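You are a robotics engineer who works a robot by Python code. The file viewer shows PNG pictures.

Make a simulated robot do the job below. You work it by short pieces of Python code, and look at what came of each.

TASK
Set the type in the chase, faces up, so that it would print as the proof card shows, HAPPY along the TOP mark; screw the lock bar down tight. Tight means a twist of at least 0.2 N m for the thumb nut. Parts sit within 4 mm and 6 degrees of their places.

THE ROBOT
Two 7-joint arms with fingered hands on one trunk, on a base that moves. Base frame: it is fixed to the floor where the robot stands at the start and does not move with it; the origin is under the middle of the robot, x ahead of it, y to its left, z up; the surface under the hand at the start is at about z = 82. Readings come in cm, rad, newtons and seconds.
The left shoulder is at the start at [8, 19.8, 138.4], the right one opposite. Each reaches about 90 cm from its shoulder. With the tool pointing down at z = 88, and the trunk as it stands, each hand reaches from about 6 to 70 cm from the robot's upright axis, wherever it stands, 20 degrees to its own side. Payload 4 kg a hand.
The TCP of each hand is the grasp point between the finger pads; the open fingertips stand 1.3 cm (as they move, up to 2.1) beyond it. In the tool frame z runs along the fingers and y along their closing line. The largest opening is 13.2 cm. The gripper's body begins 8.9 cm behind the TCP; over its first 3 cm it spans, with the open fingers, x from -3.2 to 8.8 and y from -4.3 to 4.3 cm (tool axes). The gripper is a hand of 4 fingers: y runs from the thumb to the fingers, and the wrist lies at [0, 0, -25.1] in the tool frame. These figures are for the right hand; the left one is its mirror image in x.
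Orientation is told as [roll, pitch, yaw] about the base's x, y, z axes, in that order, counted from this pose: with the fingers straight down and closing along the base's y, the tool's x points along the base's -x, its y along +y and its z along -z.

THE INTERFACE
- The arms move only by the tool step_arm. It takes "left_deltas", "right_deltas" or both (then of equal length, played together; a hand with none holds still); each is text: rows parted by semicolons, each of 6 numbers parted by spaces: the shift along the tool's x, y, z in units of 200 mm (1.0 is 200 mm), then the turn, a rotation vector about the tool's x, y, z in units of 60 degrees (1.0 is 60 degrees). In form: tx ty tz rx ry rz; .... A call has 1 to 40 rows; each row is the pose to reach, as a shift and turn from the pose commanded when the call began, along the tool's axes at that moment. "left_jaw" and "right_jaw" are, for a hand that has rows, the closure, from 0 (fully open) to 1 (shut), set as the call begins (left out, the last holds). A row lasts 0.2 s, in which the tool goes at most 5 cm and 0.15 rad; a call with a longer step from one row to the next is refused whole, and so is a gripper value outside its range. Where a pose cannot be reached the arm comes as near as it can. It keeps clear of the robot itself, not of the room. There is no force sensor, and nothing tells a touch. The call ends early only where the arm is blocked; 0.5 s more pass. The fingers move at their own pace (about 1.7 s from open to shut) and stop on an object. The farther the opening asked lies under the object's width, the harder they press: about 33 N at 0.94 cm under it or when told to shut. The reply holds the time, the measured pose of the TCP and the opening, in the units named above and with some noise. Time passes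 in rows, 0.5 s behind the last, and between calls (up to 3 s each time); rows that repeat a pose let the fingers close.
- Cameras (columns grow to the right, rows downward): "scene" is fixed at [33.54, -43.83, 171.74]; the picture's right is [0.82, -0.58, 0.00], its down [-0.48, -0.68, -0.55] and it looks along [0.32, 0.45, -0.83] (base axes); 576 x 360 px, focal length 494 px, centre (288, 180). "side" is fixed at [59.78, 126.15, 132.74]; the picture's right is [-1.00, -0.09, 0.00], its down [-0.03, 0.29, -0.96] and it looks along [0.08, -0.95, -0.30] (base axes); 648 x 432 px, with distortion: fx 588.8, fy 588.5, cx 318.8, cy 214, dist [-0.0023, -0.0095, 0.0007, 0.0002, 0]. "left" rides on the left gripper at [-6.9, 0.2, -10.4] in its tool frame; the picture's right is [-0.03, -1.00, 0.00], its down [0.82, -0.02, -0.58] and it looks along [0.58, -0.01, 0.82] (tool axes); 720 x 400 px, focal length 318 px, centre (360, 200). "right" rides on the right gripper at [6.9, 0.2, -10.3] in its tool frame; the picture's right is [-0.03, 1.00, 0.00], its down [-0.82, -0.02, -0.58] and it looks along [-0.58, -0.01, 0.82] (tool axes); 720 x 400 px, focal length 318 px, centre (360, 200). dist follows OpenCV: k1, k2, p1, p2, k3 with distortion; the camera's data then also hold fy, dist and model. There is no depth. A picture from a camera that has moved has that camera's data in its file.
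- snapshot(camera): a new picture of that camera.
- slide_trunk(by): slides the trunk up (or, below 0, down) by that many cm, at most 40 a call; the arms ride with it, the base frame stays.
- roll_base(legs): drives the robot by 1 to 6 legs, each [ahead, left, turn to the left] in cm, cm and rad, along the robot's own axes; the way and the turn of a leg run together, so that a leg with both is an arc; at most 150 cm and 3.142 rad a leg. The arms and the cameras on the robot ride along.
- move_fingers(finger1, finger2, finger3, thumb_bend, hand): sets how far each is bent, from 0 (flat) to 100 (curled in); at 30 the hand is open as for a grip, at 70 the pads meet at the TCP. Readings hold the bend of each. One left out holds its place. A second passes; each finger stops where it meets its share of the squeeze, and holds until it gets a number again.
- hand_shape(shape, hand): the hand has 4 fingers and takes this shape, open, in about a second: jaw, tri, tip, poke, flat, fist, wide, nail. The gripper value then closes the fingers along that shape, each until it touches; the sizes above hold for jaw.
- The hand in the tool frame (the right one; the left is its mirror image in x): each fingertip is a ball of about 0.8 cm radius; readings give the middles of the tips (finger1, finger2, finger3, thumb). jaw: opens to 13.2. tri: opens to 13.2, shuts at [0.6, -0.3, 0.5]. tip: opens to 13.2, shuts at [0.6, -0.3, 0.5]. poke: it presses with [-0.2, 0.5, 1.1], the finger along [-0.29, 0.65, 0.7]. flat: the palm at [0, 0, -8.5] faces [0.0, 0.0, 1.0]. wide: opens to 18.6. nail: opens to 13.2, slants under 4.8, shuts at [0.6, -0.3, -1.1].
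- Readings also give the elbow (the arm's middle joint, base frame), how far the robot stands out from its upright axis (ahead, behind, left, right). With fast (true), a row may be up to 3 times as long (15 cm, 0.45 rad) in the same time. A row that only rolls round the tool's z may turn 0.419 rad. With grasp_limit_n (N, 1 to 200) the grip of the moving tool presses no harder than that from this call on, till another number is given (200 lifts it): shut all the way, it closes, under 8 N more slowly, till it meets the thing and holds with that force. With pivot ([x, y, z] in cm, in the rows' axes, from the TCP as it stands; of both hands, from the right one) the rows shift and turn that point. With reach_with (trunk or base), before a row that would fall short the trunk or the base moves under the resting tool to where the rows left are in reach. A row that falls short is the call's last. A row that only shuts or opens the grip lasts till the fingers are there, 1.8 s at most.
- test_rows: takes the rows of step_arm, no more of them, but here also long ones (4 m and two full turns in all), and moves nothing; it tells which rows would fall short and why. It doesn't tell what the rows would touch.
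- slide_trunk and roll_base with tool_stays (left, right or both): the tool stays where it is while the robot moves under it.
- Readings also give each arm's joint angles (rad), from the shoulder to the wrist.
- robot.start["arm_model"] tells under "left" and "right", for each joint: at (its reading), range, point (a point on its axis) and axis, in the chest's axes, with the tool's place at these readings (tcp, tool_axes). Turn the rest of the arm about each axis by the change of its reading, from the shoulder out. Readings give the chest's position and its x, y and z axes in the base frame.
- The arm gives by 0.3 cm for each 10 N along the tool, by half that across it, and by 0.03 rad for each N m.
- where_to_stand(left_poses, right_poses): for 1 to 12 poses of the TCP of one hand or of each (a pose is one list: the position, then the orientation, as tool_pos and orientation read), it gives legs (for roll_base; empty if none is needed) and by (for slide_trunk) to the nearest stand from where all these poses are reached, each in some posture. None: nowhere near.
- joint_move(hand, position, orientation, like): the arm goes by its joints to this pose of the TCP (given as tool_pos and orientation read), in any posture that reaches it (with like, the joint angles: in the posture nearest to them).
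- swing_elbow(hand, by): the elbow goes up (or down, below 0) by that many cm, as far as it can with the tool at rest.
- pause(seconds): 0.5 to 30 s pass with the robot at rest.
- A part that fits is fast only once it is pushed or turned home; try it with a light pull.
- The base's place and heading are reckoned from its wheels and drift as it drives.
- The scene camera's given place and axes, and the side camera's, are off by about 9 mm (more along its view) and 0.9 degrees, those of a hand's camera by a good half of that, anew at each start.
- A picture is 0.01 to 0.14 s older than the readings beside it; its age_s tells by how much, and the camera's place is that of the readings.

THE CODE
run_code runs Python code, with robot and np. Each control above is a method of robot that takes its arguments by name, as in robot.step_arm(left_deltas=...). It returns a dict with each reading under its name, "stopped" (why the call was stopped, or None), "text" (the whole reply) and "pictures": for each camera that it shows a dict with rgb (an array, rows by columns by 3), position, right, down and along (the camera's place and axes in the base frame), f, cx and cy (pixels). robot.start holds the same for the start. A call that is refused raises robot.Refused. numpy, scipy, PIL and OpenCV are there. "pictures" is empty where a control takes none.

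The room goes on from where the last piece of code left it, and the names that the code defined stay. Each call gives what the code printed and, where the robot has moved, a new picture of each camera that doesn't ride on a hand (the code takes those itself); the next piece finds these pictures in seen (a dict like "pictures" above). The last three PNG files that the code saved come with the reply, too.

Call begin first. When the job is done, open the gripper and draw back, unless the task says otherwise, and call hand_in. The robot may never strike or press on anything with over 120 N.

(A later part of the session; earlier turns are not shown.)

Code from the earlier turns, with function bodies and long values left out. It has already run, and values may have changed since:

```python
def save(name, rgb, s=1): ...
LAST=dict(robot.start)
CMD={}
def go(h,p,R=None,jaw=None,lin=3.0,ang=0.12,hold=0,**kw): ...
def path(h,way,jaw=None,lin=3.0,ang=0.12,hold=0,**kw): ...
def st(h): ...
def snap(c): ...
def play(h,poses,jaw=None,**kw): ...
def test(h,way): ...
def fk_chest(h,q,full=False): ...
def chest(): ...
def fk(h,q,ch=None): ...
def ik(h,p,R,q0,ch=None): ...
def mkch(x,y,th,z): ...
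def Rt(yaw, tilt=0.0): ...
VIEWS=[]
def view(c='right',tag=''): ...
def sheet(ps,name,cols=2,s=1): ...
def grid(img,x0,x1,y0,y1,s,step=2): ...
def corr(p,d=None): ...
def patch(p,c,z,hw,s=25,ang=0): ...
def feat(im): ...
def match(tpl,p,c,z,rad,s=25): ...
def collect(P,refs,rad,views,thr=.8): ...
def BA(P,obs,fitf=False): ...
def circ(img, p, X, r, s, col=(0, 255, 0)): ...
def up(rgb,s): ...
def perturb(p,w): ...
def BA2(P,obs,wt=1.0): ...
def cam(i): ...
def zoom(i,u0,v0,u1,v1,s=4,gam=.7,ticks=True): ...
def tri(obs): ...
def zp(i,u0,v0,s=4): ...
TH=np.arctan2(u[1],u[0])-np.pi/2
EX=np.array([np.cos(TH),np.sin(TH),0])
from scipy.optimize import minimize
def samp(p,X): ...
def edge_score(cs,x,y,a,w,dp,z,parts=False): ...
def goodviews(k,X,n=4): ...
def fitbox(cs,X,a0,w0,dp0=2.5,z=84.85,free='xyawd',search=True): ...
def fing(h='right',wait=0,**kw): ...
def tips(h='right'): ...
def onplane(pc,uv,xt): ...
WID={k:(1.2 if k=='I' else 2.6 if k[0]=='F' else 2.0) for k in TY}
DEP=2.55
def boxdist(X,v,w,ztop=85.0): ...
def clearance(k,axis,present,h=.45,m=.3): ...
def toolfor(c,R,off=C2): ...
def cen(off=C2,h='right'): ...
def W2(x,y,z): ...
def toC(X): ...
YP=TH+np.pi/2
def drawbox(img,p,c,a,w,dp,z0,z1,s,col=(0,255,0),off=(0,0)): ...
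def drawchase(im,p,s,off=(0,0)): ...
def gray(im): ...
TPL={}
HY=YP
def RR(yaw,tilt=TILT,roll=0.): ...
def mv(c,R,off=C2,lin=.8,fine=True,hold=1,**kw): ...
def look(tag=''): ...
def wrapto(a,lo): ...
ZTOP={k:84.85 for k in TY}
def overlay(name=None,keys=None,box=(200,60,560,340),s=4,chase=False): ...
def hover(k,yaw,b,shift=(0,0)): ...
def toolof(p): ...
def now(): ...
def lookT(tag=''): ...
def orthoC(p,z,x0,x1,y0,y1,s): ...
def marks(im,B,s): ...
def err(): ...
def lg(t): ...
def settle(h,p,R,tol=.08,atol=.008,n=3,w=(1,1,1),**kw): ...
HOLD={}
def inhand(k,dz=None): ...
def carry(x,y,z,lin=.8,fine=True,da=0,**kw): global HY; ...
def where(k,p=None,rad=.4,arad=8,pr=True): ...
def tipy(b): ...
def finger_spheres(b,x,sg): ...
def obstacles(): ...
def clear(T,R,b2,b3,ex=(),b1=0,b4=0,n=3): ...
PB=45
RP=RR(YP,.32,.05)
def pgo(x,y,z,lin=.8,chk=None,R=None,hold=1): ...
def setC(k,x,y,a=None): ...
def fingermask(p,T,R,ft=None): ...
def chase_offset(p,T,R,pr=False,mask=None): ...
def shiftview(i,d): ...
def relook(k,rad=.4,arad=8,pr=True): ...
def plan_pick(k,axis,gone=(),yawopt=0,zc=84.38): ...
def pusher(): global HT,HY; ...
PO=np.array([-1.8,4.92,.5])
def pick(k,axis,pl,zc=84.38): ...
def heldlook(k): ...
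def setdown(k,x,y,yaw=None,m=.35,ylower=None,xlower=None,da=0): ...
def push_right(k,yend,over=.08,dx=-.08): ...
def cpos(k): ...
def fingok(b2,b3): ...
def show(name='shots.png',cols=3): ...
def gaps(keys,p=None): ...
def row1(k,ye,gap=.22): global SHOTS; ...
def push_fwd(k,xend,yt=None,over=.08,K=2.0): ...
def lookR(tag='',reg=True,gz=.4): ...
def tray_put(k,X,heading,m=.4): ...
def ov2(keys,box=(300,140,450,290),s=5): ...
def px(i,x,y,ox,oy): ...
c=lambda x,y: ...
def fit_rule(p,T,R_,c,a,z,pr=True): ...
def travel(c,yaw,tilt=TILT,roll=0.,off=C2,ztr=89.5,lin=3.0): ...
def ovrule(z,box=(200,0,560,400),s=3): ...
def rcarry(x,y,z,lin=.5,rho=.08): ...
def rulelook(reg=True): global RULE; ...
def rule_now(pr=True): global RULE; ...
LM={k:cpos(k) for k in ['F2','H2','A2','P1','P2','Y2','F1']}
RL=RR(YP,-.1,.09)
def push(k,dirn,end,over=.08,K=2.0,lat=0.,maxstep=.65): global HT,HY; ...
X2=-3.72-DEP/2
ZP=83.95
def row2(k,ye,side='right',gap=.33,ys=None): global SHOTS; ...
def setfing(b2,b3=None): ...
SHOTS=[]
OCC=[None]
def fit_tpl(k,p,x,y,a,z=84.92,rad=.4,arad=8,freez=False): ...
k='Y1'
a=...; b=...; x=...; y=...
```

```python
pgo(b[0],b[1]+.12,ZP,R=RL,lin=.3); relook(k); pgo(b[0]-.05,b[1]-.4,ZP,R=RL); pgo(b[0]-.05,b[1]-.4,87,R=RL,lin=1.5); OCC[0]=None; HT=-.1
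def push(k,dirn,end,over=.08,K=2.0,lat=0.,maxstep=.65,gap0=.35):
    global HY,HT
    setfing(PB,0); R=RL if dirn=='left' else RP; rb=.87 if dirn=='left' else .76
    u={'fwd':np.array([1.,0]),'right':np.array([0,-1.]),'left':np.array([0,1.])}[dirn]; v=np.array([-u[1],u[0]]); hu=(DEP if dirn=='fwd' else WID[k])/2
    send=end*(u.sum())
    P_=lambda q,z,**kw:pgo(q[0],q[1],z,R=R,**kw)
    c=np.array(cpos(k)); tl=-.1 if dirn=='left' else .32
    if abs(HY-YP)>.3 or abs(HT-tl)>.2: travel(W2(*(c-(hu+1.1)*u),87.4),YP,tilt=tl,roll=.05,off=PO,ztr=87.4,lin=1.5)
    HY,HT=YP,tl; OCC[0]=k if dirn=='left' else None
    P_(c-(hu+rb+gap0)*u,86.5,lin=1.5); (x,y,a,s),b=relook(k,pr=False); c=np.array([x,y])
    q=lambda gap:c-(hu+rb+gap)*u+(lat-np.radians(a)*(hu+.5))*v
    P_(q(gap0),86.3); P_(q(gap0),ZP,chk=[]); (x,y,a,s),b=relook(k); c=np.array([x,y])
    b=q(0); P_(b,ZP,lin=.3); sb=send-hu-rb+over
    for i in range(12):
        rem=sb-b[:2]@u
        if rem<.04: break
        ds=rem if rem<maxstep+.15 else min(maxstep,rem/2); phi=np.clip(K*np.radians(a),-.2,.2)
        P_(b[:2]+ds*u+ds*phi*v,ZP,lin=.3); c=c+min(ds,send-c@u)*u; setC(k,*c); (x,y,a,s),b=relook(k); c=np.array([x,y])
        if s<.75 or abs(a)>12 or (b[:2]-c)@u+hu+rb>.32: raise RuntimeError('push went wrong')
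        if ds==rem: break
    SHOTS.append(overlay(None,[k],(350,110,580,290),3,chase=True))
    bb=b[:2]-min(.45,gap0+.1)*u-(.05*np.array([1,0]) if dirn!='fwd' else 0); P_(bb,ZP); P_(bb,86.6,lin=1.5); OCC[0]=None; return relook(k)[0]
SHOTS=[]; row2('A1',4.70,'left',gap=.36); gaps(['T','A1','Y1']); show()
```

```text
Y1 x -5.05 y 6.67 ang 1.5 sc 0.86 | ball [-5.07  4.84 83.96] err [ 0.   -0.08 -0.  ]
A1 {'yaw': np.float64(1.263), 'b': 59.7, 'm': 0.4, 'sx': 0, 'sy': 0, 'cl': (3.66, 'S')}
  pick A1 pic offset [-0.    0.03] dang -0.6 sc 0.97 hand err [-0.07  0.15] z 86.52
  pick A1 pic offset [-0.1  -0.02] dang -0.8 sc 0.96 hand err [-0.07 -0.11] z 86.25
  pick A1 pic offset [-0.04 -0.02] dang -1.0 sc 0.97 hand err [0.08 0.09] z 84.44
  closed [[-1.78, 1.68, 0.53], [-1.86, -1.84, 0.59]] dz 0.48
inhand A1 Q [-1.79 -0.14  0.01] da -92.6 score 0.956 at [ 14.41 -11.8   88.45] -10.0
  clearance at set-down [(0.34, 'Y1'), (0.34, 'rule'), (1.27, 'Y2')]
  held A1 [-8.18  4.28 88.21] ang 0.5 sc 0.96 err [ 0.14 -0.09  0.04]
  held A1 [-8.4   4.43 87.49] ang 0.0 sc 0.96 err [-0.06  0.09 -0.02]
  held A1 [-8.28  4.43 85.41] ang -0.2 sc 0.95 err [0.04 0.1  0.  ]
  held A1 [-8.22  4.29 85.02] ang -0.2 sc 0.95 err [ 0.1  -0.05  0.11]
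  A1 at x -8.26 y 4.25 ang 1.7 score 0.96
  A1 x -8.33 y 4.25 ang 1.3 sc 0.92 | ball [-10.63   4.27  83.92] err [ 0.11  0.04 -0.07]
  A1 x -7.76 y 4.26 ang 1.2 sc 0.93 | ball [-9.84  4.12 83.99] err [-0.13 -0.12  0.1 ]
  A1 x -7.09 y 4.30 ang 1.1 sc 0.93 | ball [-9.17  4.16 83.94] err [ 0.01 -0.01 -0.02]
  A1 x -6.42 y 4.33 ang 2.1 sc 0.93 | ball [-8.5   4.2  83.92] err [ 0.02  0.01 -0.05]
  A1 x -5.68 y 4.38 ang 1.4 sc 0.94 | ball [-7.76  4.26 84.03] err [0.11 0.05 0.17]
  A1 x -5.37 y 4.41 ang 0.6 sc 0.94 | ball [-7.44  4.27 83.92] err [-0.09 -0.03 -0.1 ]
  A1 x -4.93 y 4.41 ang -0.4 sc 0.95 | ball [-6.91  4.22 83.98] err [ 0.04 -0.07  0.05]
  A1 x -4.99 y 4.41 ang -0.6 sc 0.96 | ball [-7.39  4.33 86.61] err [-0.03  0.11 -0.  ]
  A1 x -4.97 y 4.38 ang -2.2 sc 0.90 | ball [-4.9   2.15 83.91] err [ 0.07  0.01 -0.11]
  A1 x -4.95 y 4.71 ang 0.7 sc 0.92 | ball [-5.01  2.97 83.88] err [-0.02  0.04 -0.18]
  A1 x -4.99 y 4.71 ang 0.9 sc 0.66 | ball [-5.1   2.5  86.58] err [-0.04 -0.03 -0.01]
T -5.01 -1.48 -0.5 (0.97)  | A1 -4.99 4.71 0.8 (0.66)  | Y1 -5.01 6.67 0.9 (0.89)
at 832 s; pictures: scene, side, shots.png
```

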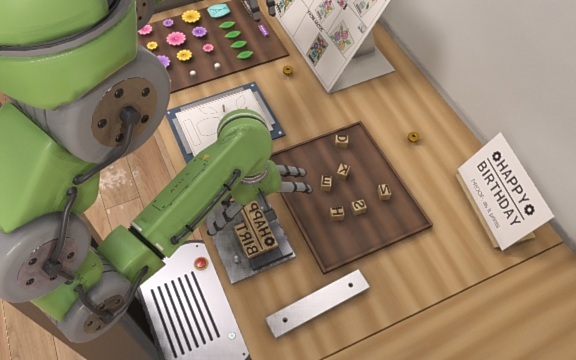

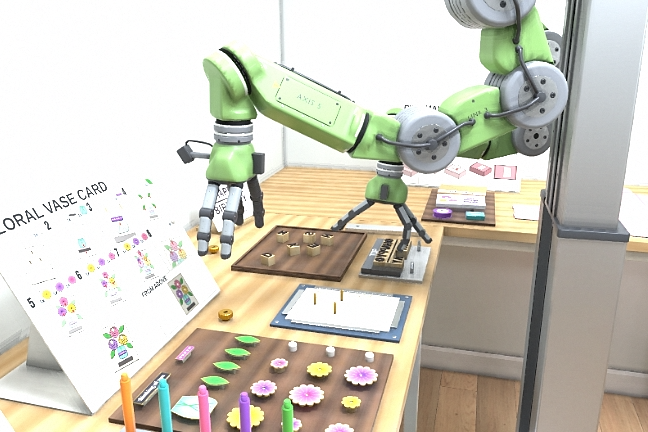

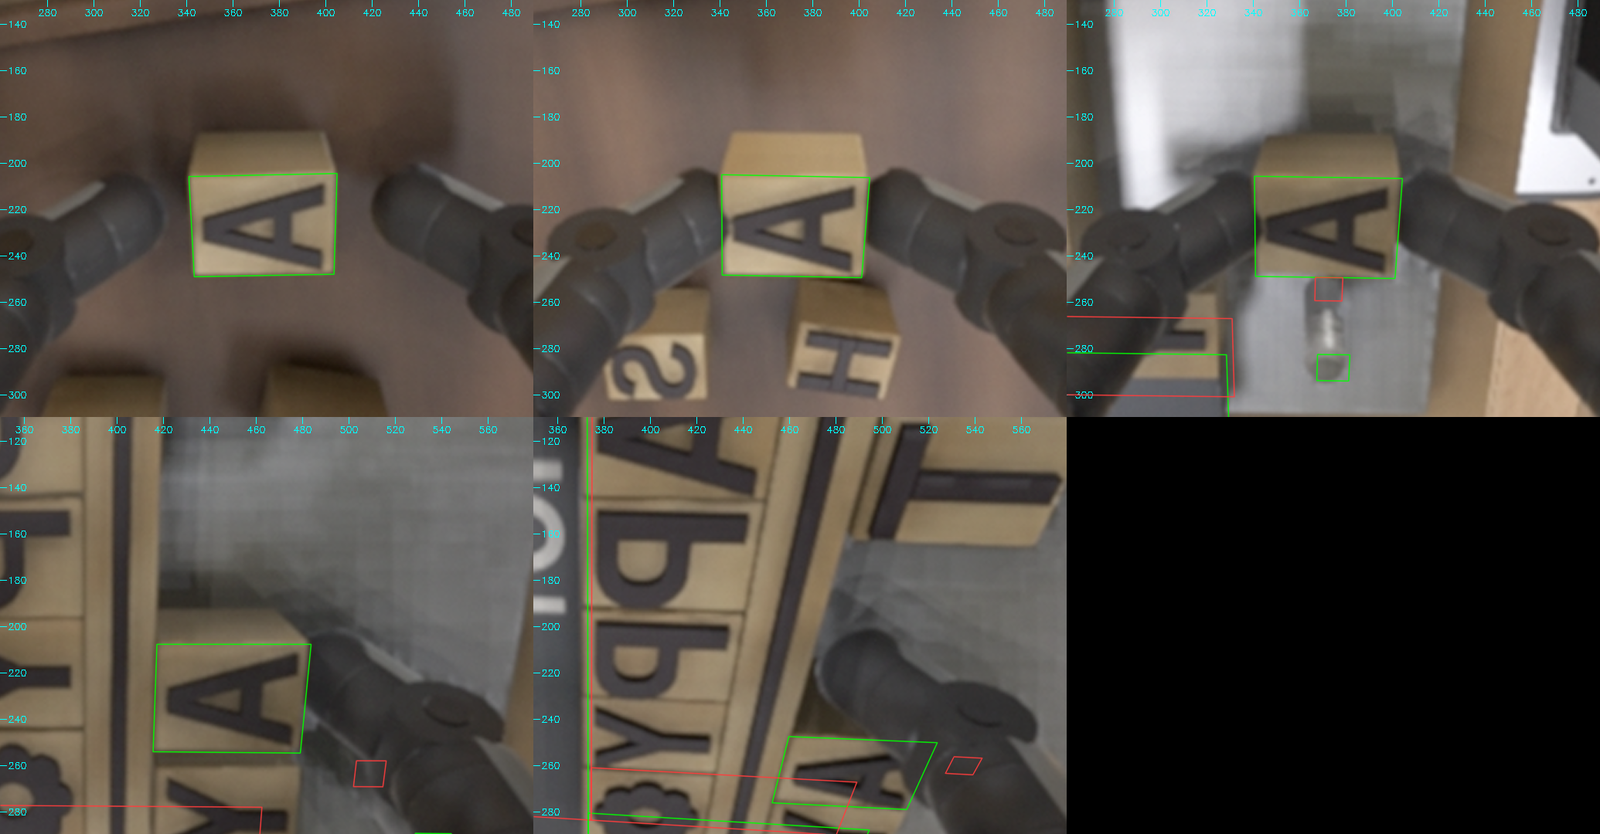

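```python
SHOTS=[]; k='D'; pl=plan_pick(k,'d')[1]; print(pl); pick(k,'d',pl); setdown(k,-8.33,2.45,m=.3); push(k,'fwd',X2); gaps(['T','D','A1','Y1']); show()
RL=RR(YP,-.02,.09)
y=cpos('D')[1]
for g in(.05,.1,.15,.2): print(g,clear(toolfor(W2(-5.05,y-1.87-g,84.1),RL,PO),RL,PB,0))
```

```text
{'yaw': np.float64(4.073), 'b': 59.7, 'm': 0.4, 'sx': 0, 'sy': 0, 'cl': (6.22, 'K')}
  pick D pic offset [ 0.05 -0.05] dang -0.5 sc 0.97 hand err [ 0.25 -0.07] z 86.57
  pick D pic offset [-0.1  0.1] dang -0.0 sc 0.97 hand err [ 0.01 -0.01] z 86.28
  pick D pic offset [-0.14 -0.02] dang -0.3 sc 0.96 hand err [-0.1  -0.04] z 84.39
  closed [[-1.77, 1.9, 0.63], [-1.89, -1.9, 0.63]] dz 0.53
inhand D Q [-1.54  0.01  0.02] da -90.1 score 0.969 at [23.53  9.93 88.57] 153.6
  clearance at set-down [(0.16, 'A1'), (0.21, 'rule'), (1.11, 'P2')]
  held D [-8.2   2.32 88.25] ang 1.2 sc 0.97 err [ 0.14 -0.14  0.11]
  held D [-8.3  2.4 87.5] ang 0.4 sc 0.97 err [ 0.04 -0.05  0.  ]
  held D [-8.35  2.53 85.34] ang -0.1 sc 0.97 err [-0.02  0.08 -0.14]
  held D [-8.36  2.43 85.04] ang 0.0 sc 0.97 err [-0.04 -0.02  0.2 ]
  D at x -8.24 y 2.45 ang 0.6 score 0.98
  D x -8.34 y 2.47 ang -1.8 sc 0.94 | ball [-10.65   2.41  83.9 ] err [ 0.08 -0.07 -0.15]
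  D x -7.75 y 2.42 ang -3.4 sc 0.94 | ball [-9.83  2.46 84.07] err [-0.1  -0.04  0.26]
  D x -7.06 y 2.36 ang -3.0 sc 0.94 | ball [-9.17  2.34 83.92] err [ 0.   -0.04 -0.02]
  D x -6.33 y 2.33 ang -2.7 sc 0.94 | ball [-8.39  2.3  83.97] err [0.12 0.02 0.1 ]
  D x -5.72 y 2.28 ang -1.8 sc 0.95 | ball [-7.75  2.19 83.95] err [ 0.   -0.01  0.02]
  D x -4.92 y 2.25 ang -0.8 sc 0.95 | ball [-6.95  2.14 83.9 ] err [ 0.   -0.01 -0.12]
  D x -4.99 y 2.26 ang 0.0 sc 0.97 | ball [-7.49  2.16 86.63] err [-0.09  0.02  0.08]
T -5.06 -1.50 -0.1 (0.98)  | D -5.00 2.26 -0.0 (0.97)  | A1 -5.04 4.74 0.1 (0.97)  | Y1 -5.06 6.71 1.1 (0.94)
0.05 [(0.02, 'T'), (0.12, 'D'), (0.34, 'plate')]
0.1 [(-0.03, 'T'), (0.17, 'D'), (0.34, 'plate')]
0.15 [(-0.08, 'T'), (0.22, 'D'), (0.34, 'plate')]
0.2 [(-0.13, 'T'), (0.27, 'D'), (0.34, 'plate')]
at 874 s; pictures: scene, side, shots.png
```

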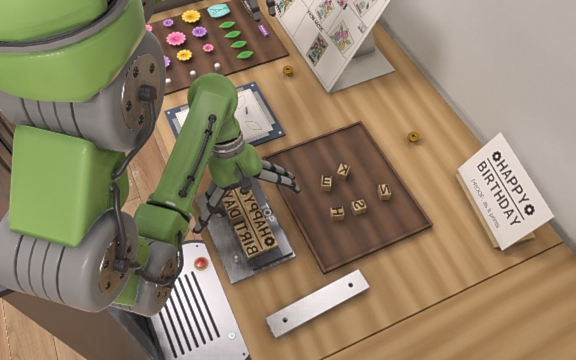

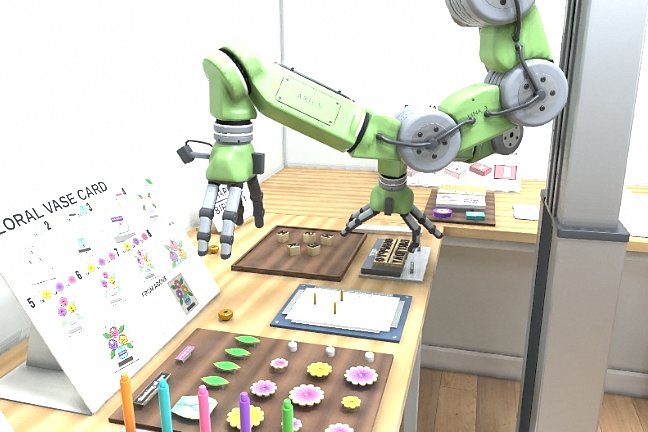

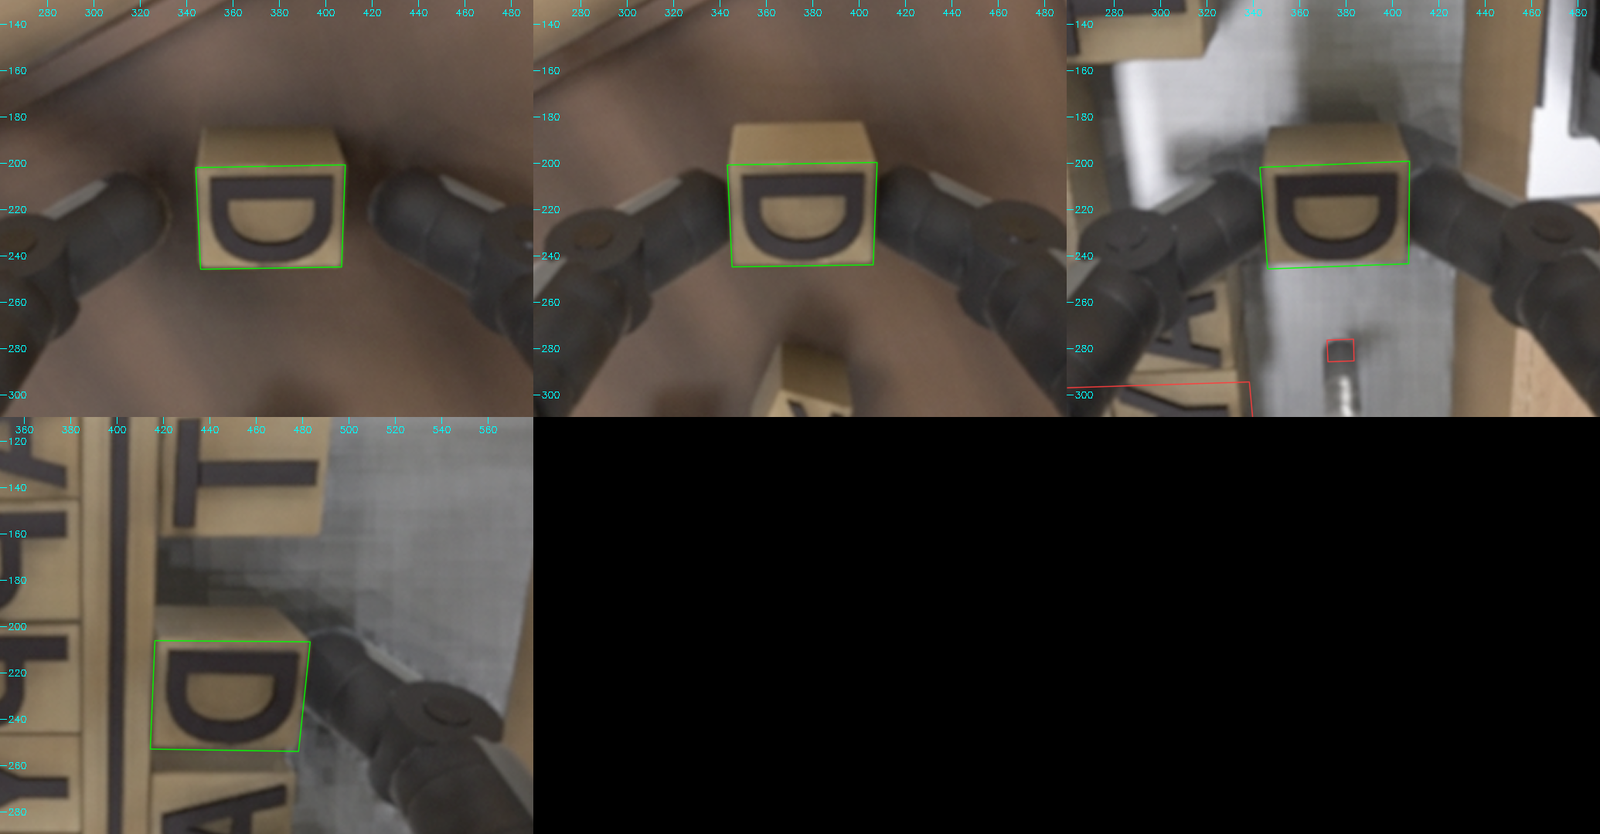

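```python
SHOTS=[]; k='D'; setC('T',-5.02,-1.48,0)
travel(W2(-5.05,.38,87.4),YP,tilt=-.02,roll=.09,off=PO,ztr=87.4,lin=1.5); OCC[0]=k
def lk(keys):
    p,(T,R_)=lookR('slot'); g=gaps(keys,p); b=toC(T+R_@PO); print('     ball',np.round(b,2),LAST['err']); return g,b
for z in(86.2,85.6,85.1,84.65,84.2):
    pgo(-5.05,.38,z,R=RL,lin=.4); g,b=lk(['T','D'])
SHOTS.append(overlay(None,['T','D'],(380,130,610,310),3))
pgo(-5.05,.93,84.2,R=RL,lin=.2); setC('D',-5,2.72); g,b=lk(['T','D']); SHOTS.append(overlay(None,['T','D'],(380,130,610,310),3))
pgo(-5.05,.55,84.2,R=RL,lin=.3); pgo(-5.05,.55,87.2,R=RL,lin=.8); OCC[0]=None
travel(W2(-9,5,87.6),YP,tilt=.32,roll=.05,off=PO,ztr=87.4,lin=1.5); g,b=lk(['R','T','D','A1','Y1']); p=cam(len(VIEWS)-1)
save('a.png',orthoC(p,84.87,-8,0,-5,9,100)); show()
```

```text
T -5.14 -1.52 -0.5 (0.90)  | D -5.05 2.28 -6.5 (0.83)
     ball [-5.14  0.28 86.21] [-0.08 -0.08 -0.01]
T -5.04 -1.46 -0.8 (0.84)  | D -4.95 2.27 -5.3 (0.84)
     ball [-5.    0.47 85.59] [ 0.06  0.1  -0.05]
T -5.04 -1.46 -0.3 (0.76)  | D -4.96 2.30 -4.5 (0.86)
     ball [-5.07  0.4  85.06] [-0.02  0.03 -0.09]
T -5.04 -1.48 0.1 (0.73)  | D -4.96 2.30 -5.2 (0.88)
     ball [-5.02  0.31 84.65] [ 0.03 -0.05 -0.01]
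T -5.03 -1.48 -0.0 (0.76)  | D -4.95 2.37 -4.8 (0.87)
     ball [-5.03  0.47 84.21] [ 0.01  0.07 -0.01]
T -5.06 -1.49 -0.1 (0.85)  | D -5.00 2.73 -2.1 (0.91)
     ball [-5.05  0.84 84.23] [-0.   -0.11  0.06]
R -4.97 -3.46 0.8 (0.71)  | T -5.04 -1.47 -0.4 (0.98)  | D -5.00 2.74 1.5 (0.96)  | A1 -5.01 4.72 0.3 (0.97)  | Y1 -5.03 6.69 0.5 (0.98)
     ball [-9.    5.12 87.47] [-0.    0.12 -0.26]
at 884 s; pictures: scene, side, a.png, shots.png
```

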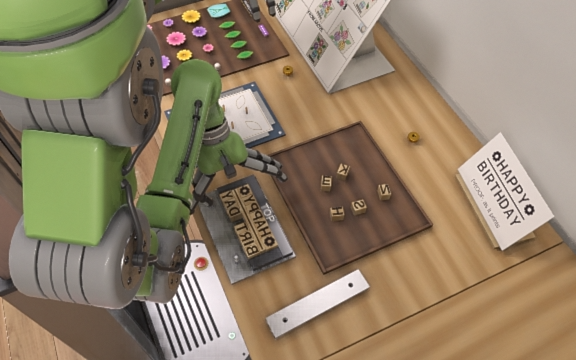

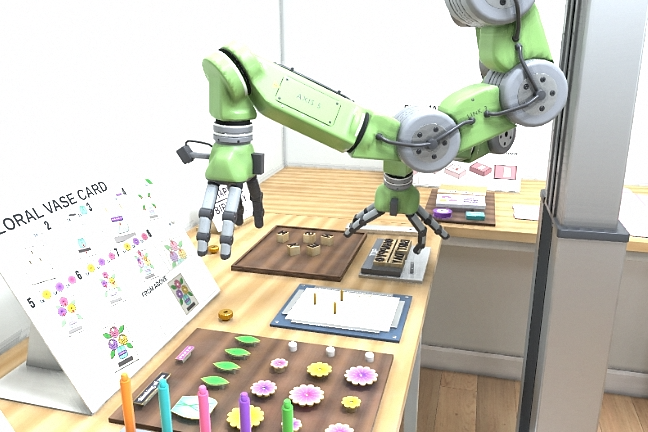

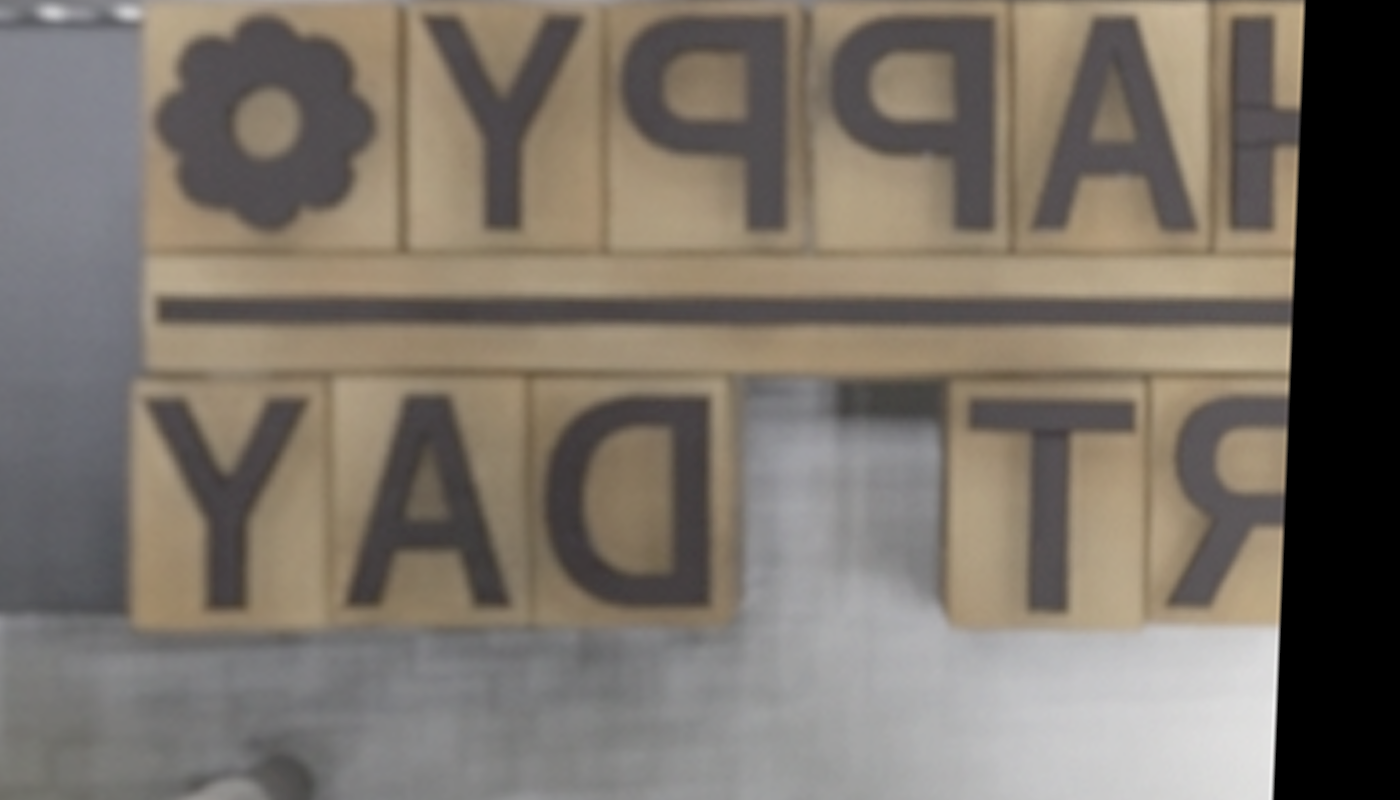

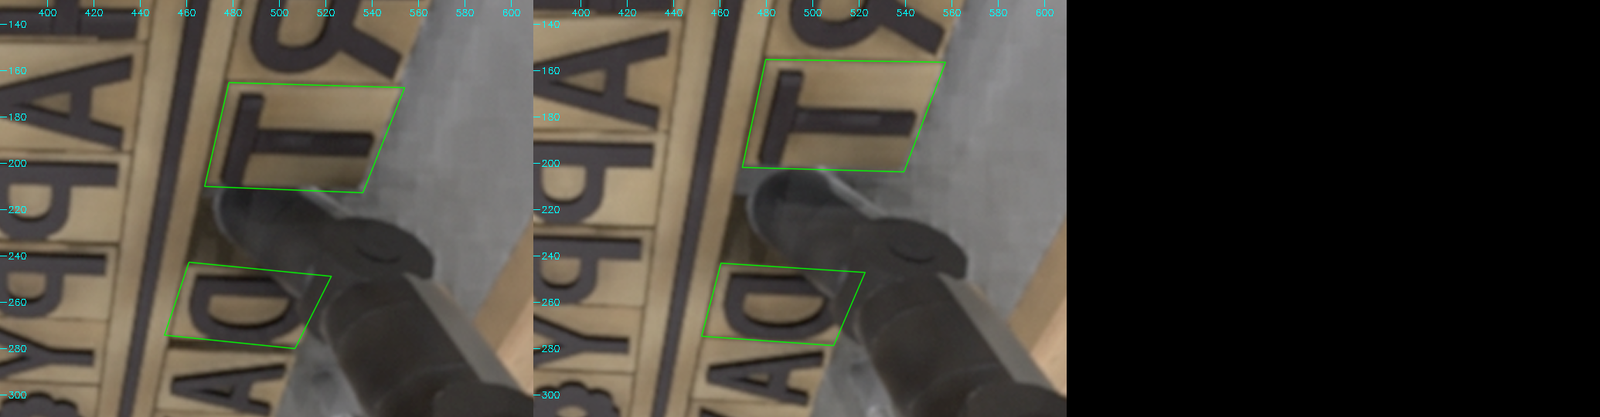

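```python
SHOTS=[]; k='H1'; pl=plan_pick(k,'w',yawopt=1)[1]; pl['sx']=-.7; print(pl)
for j in('T','D','A1','Y1'): LM[j]=cpos(j)
pick(k,'w',pl)
yaw=wrapto(TH-HOLD['da'],0); R=RR(yaw); print(yaw,clear(toolfor(W2(-6.55,.6,84.97),R,HOLD['Q']),R,62,62,ex=[k,'plate']))
travel(W2(-8.0,.6,88.2),yaw,off=HOLD['Q'],ztr=89.8); heldlook(k); carry(-8.0,.6,87.3,fine=False); heldlook(k); carry(-8.0,.6,85.2,lin=.5,fine=False); heldlook(k)
carry(-7.75,.6,85.12,lin=.3,fine=False); heldlook(k); gaps(['T','D'],cam(len(VIEWS)-1)); SHOTS.append(ov2([k],(300,130,450,280),4)); show()
```

```text
{'yaw': np.float64(2.637), 'b': 61.4, 'm': 0.4, 'sx': -0.7, 'sy': 0, 'cl': (1.05, 'K')}
  pick H1 pic offset [0.01 0.13] dang -0.2 sc 0.98 hand err [-0.07 -0.08] z 86.56
  pick H1 pic offset [0.   0.04] dang -0.1 sc 0.98 hand err [0.01 0.02] z 86.24
  pick H1 pic offset [0.01 0.04] dang 0.1 sc 0.97 hand err [0.01 0.02] z 84.47
  closed [[-1.78, 1.59, 0.71], [-1.76, -1.6, 0.57]] dz 0.45
inhand H1 Q [-1.02  0.01  0.21] da -179.8 score 0.973 at [13.71 -5.96 88.46] -18.2
2.9574521724648566 [(0.14, 'T'), (0.17, 'D'), (0.32, 'R')]
  held H1 [-7.98  0.63 88.15] ang -0.3 sc 0.94 err [ 0.04  0.02 -0.12]
  held H1 [-8.06  0.57 87.27] ang 0.2 sc 0.97 err [-0.04 -0.03 -0.07]
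  held H1 [-8.    0.57 85.23] ang 0.1 sc 0.95 err [-0.01 -0.03  0.06]
  held H1 [-7.72  0.6  85.13] ang 0.1 sc 0.95 err [ 0.03 -0.    0.03]
T -5.05 -1.46 -0.7 (0.99)  | D -5.00 2.72 0.4 (0.97)
at 901 s; pictures: scene, side, shots.png
```

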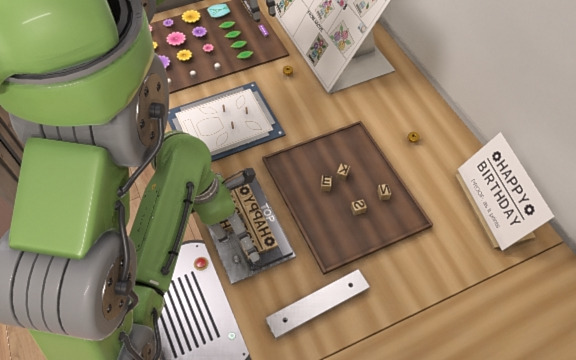

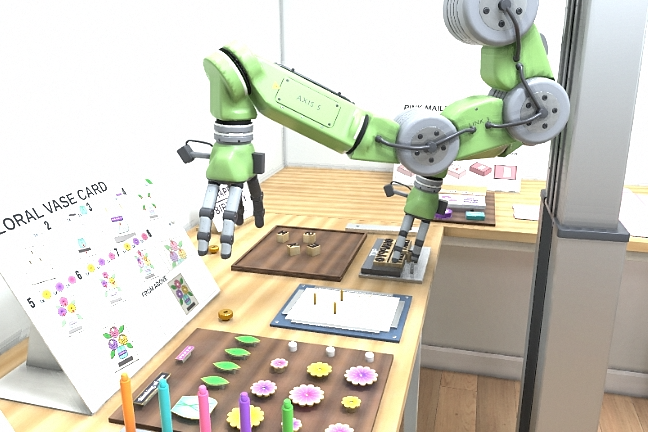

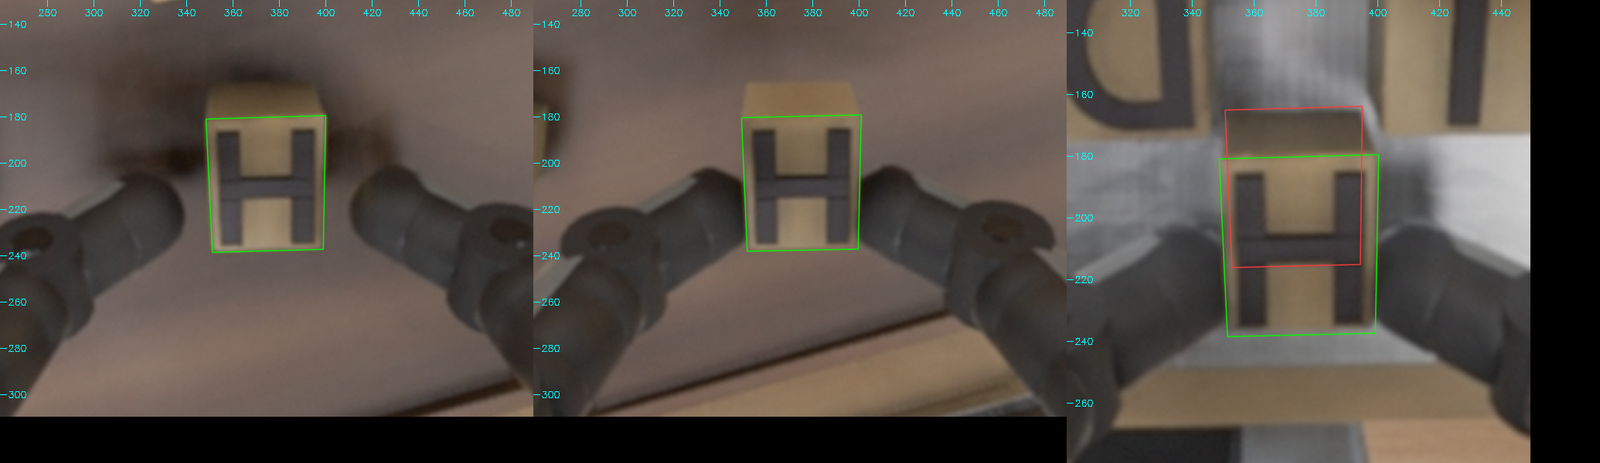

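```python
SHOTS=[]
for x in(-7.4,-7.05,-6.65):
    carry(x,.63,85.1,lin=.2,fine=False); c=heldlook(k); SHOTS.append(ov2([k],(300,130,450,280),4))
    if abs(c[0]-x)>.15: raise RuntimeError('snag')
carry(-6.65,.62,84.97,lin=.2,fine=False); heldlook(k); fing(finger2=62,finger3=62); ZTOP[k]=84.88
go('right',CMD['right'][0]-.15*EX,CMD['right'][1]); go('right',CMD['right'][0]+[0,0,2.8],CMD['right'][1],lin=.8,hold=1); p,_=lookR(); where(k,p)
push(k,'fwd',X2,K=1); show()
travel(W2(-9,1,90),YP,tilt=.32,roll=.05,off=PO,ztr=87.4,lin=1.5); g,b=lk(['B','I','R','T','H1','D','A1','Y1']); p=cam(len(VIEWS)-1); gaps(['F2','H2','A2','P1','P2','Y2','F1'],p)
save('a.png',orthoC(p,84.87,-10,3,-11,11,65))
```

```text
held H1 [-7.45  0.66 85.07] ang 0.1 sc 0.95 err [-0.05  0.03 -0.08]
  held H1 [-6.94  0.6  85.1 ] ang 0.1 sc 0.95 err [ 0.11 -0.03  0.01]
  held H1 [-6.66  0.6  85.11] ang 0.1 sc 0.95 err [-0.01 -0.03  0.04]
  held H1 [-6.71  0.64 84.99] ang -0.1 sc 0.94 err [-0.05  0.02  0.06]
  H1 at x -6.71 y 0.65 ang -0.4 score 0.98
  H1 x -6.71 y 0.66 ang -0.7 sc 0.97 | ball [-9.11  0.69 83.94] err [-0.01  0.01 -0.06]
  H1 x -5.86 y 0.64 ang -1.7 sc 0.96 | ball [-7.96  0.66 83.94] err [ 0.13 -0.02 -0.06]
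  H1 x -5.46 y 0.63 ang -2.3 sc 0.96 | ball [-7.55  0.68 83.95] err [-0.09  0.02 -0.05]
  H1 x -5.00 y 0.62 ang -0.3 sc 0.96 | ball [-7.05  0.68 83.95] err [-0.1   0.03 -0.01]
  H1 x -5.00 y 0.57 ang -0.3 sc 0.98 | ball [-7.5   0.66 86.64] err [ 0.   -0.02  0.08]
B -4.98 -6.68 -1.2 (0.97)  | I -5.02 -5.05 -0.8 (0.96)  | R -4.98 -3.46 -0.5 (0.96)  | T -5.02 -1.48 -0.3 (0.99)  | H1 -4.98 0.57 -0.2 (0.97)  | D -4.98 2.72 1.0 (0.99)  | A1 -5.00 4.73 0.5 (0.98)  | Y1 -5.02 6.68 0.8 (0.96)
     ball [-8.95  1.04 90.  ] [0.05 0.05 0.01]
F2 -1.26 -6.39 0.2 (0.99)  | H2 -1.25 -4.07 1.1 (0.98)  | A2 -1.26 -2.08 0.6 (0.98)  | P1 -1.25 -0.09 0.6 (0.98)  | P2 -1.24 1.97 -0.4 (0.99)  | Y2 -1.26 3.96 0.2 (0.98)  | F1 -1.26 6.28 0.4 (0.98)
at 923 s; pictures: scene, side, shots.png, a.png
```

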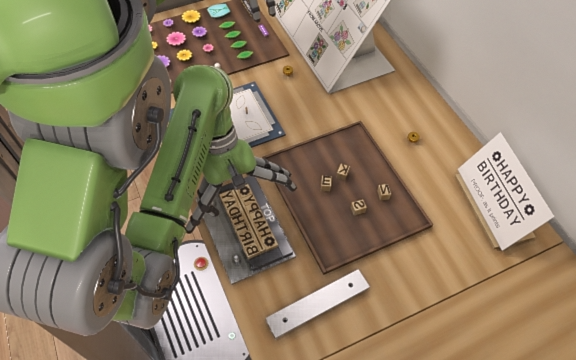

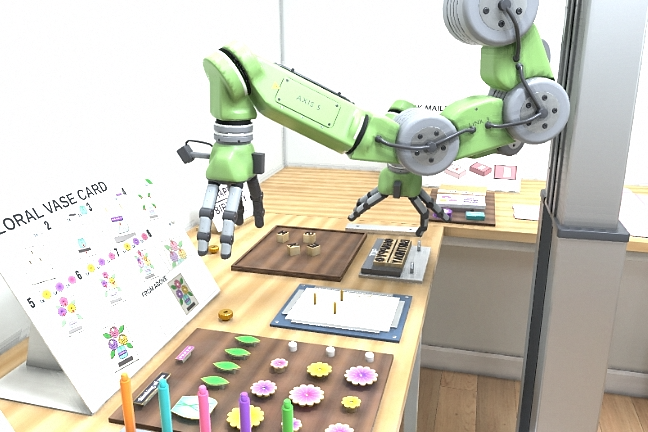

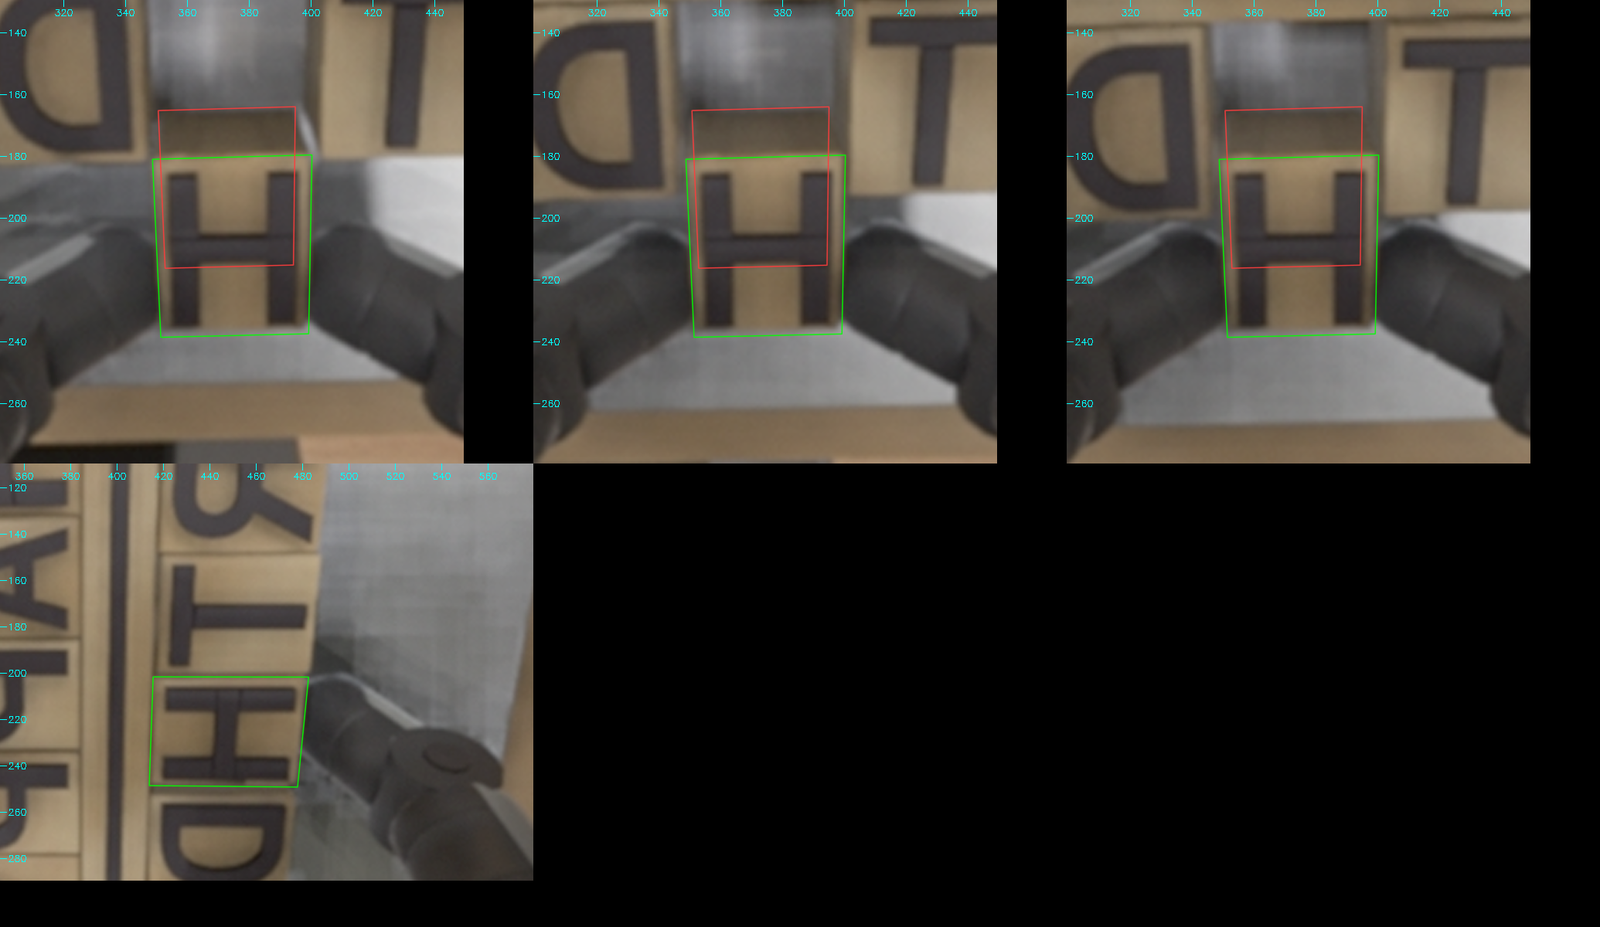

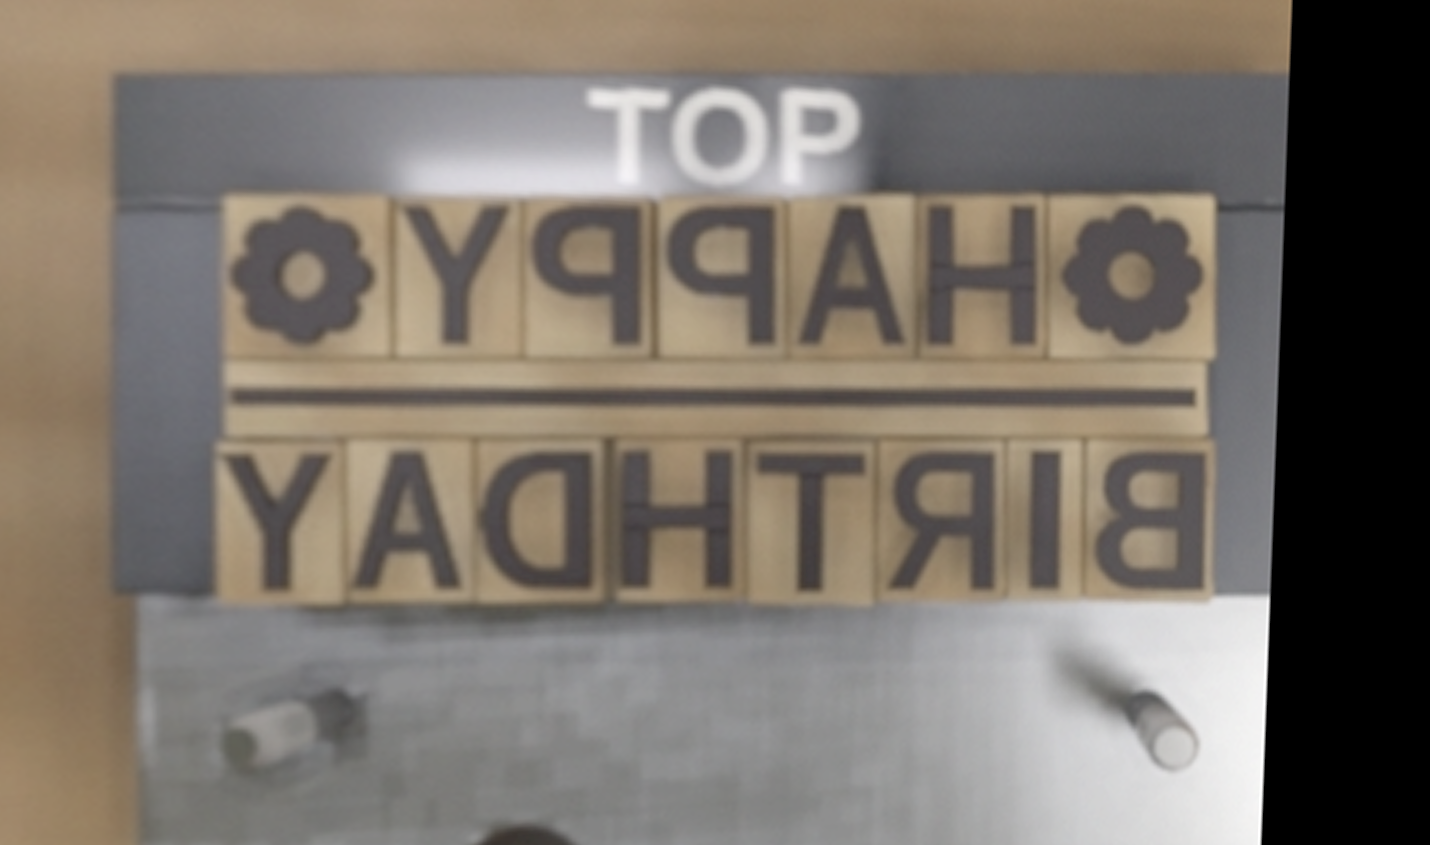

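```python
SHOTS=[]
for j in ['B','I','R','T','H1','D','A1','Y1']: LM.pop(j,None)
push('T','fwd',-4.97,K=0,over=.1)
RPs=RP; RP=RR(YP,-.02,.09); print(clear(toolfor(W2(-7.4,5.85,ZP),RP,PO),RP,PB,0))
try: push('Y1','fwd',-4.97,K=0,lat=-.78,over=.1,gap0=.25)
except RuntimeError as e: print(e)
RP=RPs
```

```text
T x -5.03 y -1.45 ang -0.2 sc 0.97 | ball [-7.44 -1.56 83.92] err [-0.03 -0.07 -0.02]
  T x -4.97 y -1.49 ang 0.4 sc 0.95 | ball [-6.91 -1.57 83.97] err [-0.   -0.12  0.09]
  T x -4.97 y -1.46 ang 0.6 sc 0.97 | ball [-7.28 -1.46 86.56] err [ 0.08  0.12 -0.15]
[(-0.03, 'studL'), (0.19, 'plate'), (0.27, 'Y1')]
collision predicted [(-0.04, 'studL'), (0.18, 'Y1'), (0.19, 'A1')]
at 932 s; pictures: scene, side
```

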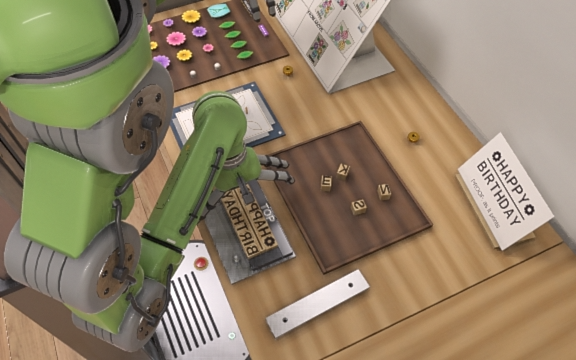

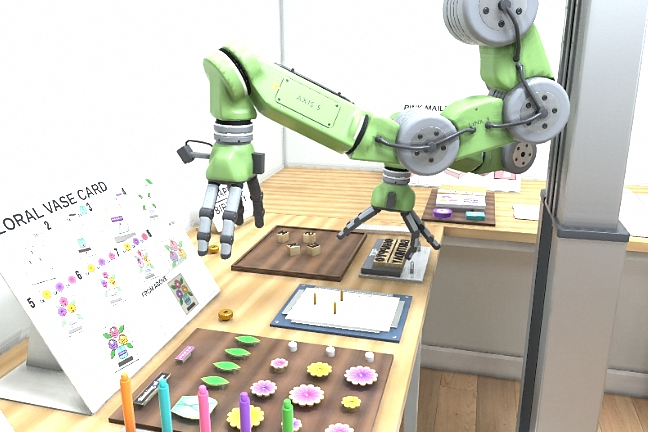

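```python
T,Rc=CMD['right']; go('right',T+[0,0,3],Rc,lin=1.5); HT=.1; setfing(0,0); n0=len(VIEWS)
for c,yaw,t in [([54,-12,91],YP,0.22),([56,-18,91],YP,0.22),([57,-20,91],TH+np.pi,0.25),([56,-20,90],TH,0.0)]:
    try:
        travel(c,yaw,tilt=t,ztr=91); lookT('bar'); st('right')
    except RuntimeError as e: print(e)
sheet(VIEWS[n0:],'a.png',2,1.3)
```

```text
right pos [53.51, -13.56, 91.92] ori [-0.001, 0.223, 1.389] w 18.85 cmd [ 53.71 -13.62  91.88] [0.    0.22  1.391] q [-0.145, -1.005, 0.866, 2.037, 1.932, 2.489, -0.881] elbow [24.12, -7.65, 110.05] t 938.7
STOPPED stopped in row 4 (right hand): the arm was blocked (arm near the robot's body); the commanded pose is now the measured one []
stopped: stopped in row 4 (right hand): the arm was blocked (arm near the robot's body); the commanded pose is now the measured one[]
STOPPED stopped in row 4 (right hand): the arm was blocked (arm near the robot's body); the commanded pose is now the measured one []
stopped: stopped in row 4 (right hand): the arm was blocked (arm near the robot's body); the commanded pose is now the measured one[]
right hand would fall short: row 3, 4, 5 (row 3: the arm would meet the robot's body; short by 0.6 cm and 0.384 rad; another posture of the arm reaches the last pose; with reach_with the robot looks for a place from which the rows are in reach)
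right fingertips at the last pose, as now bent (base frame): [[54.2, -8.9, 92.2], [57.7, -9.7, 92.1], [54.1, -30.0, 92.0], [50.6, -28.9, 91.8]]
at 942 s; pictures: scene, side, a.png
```

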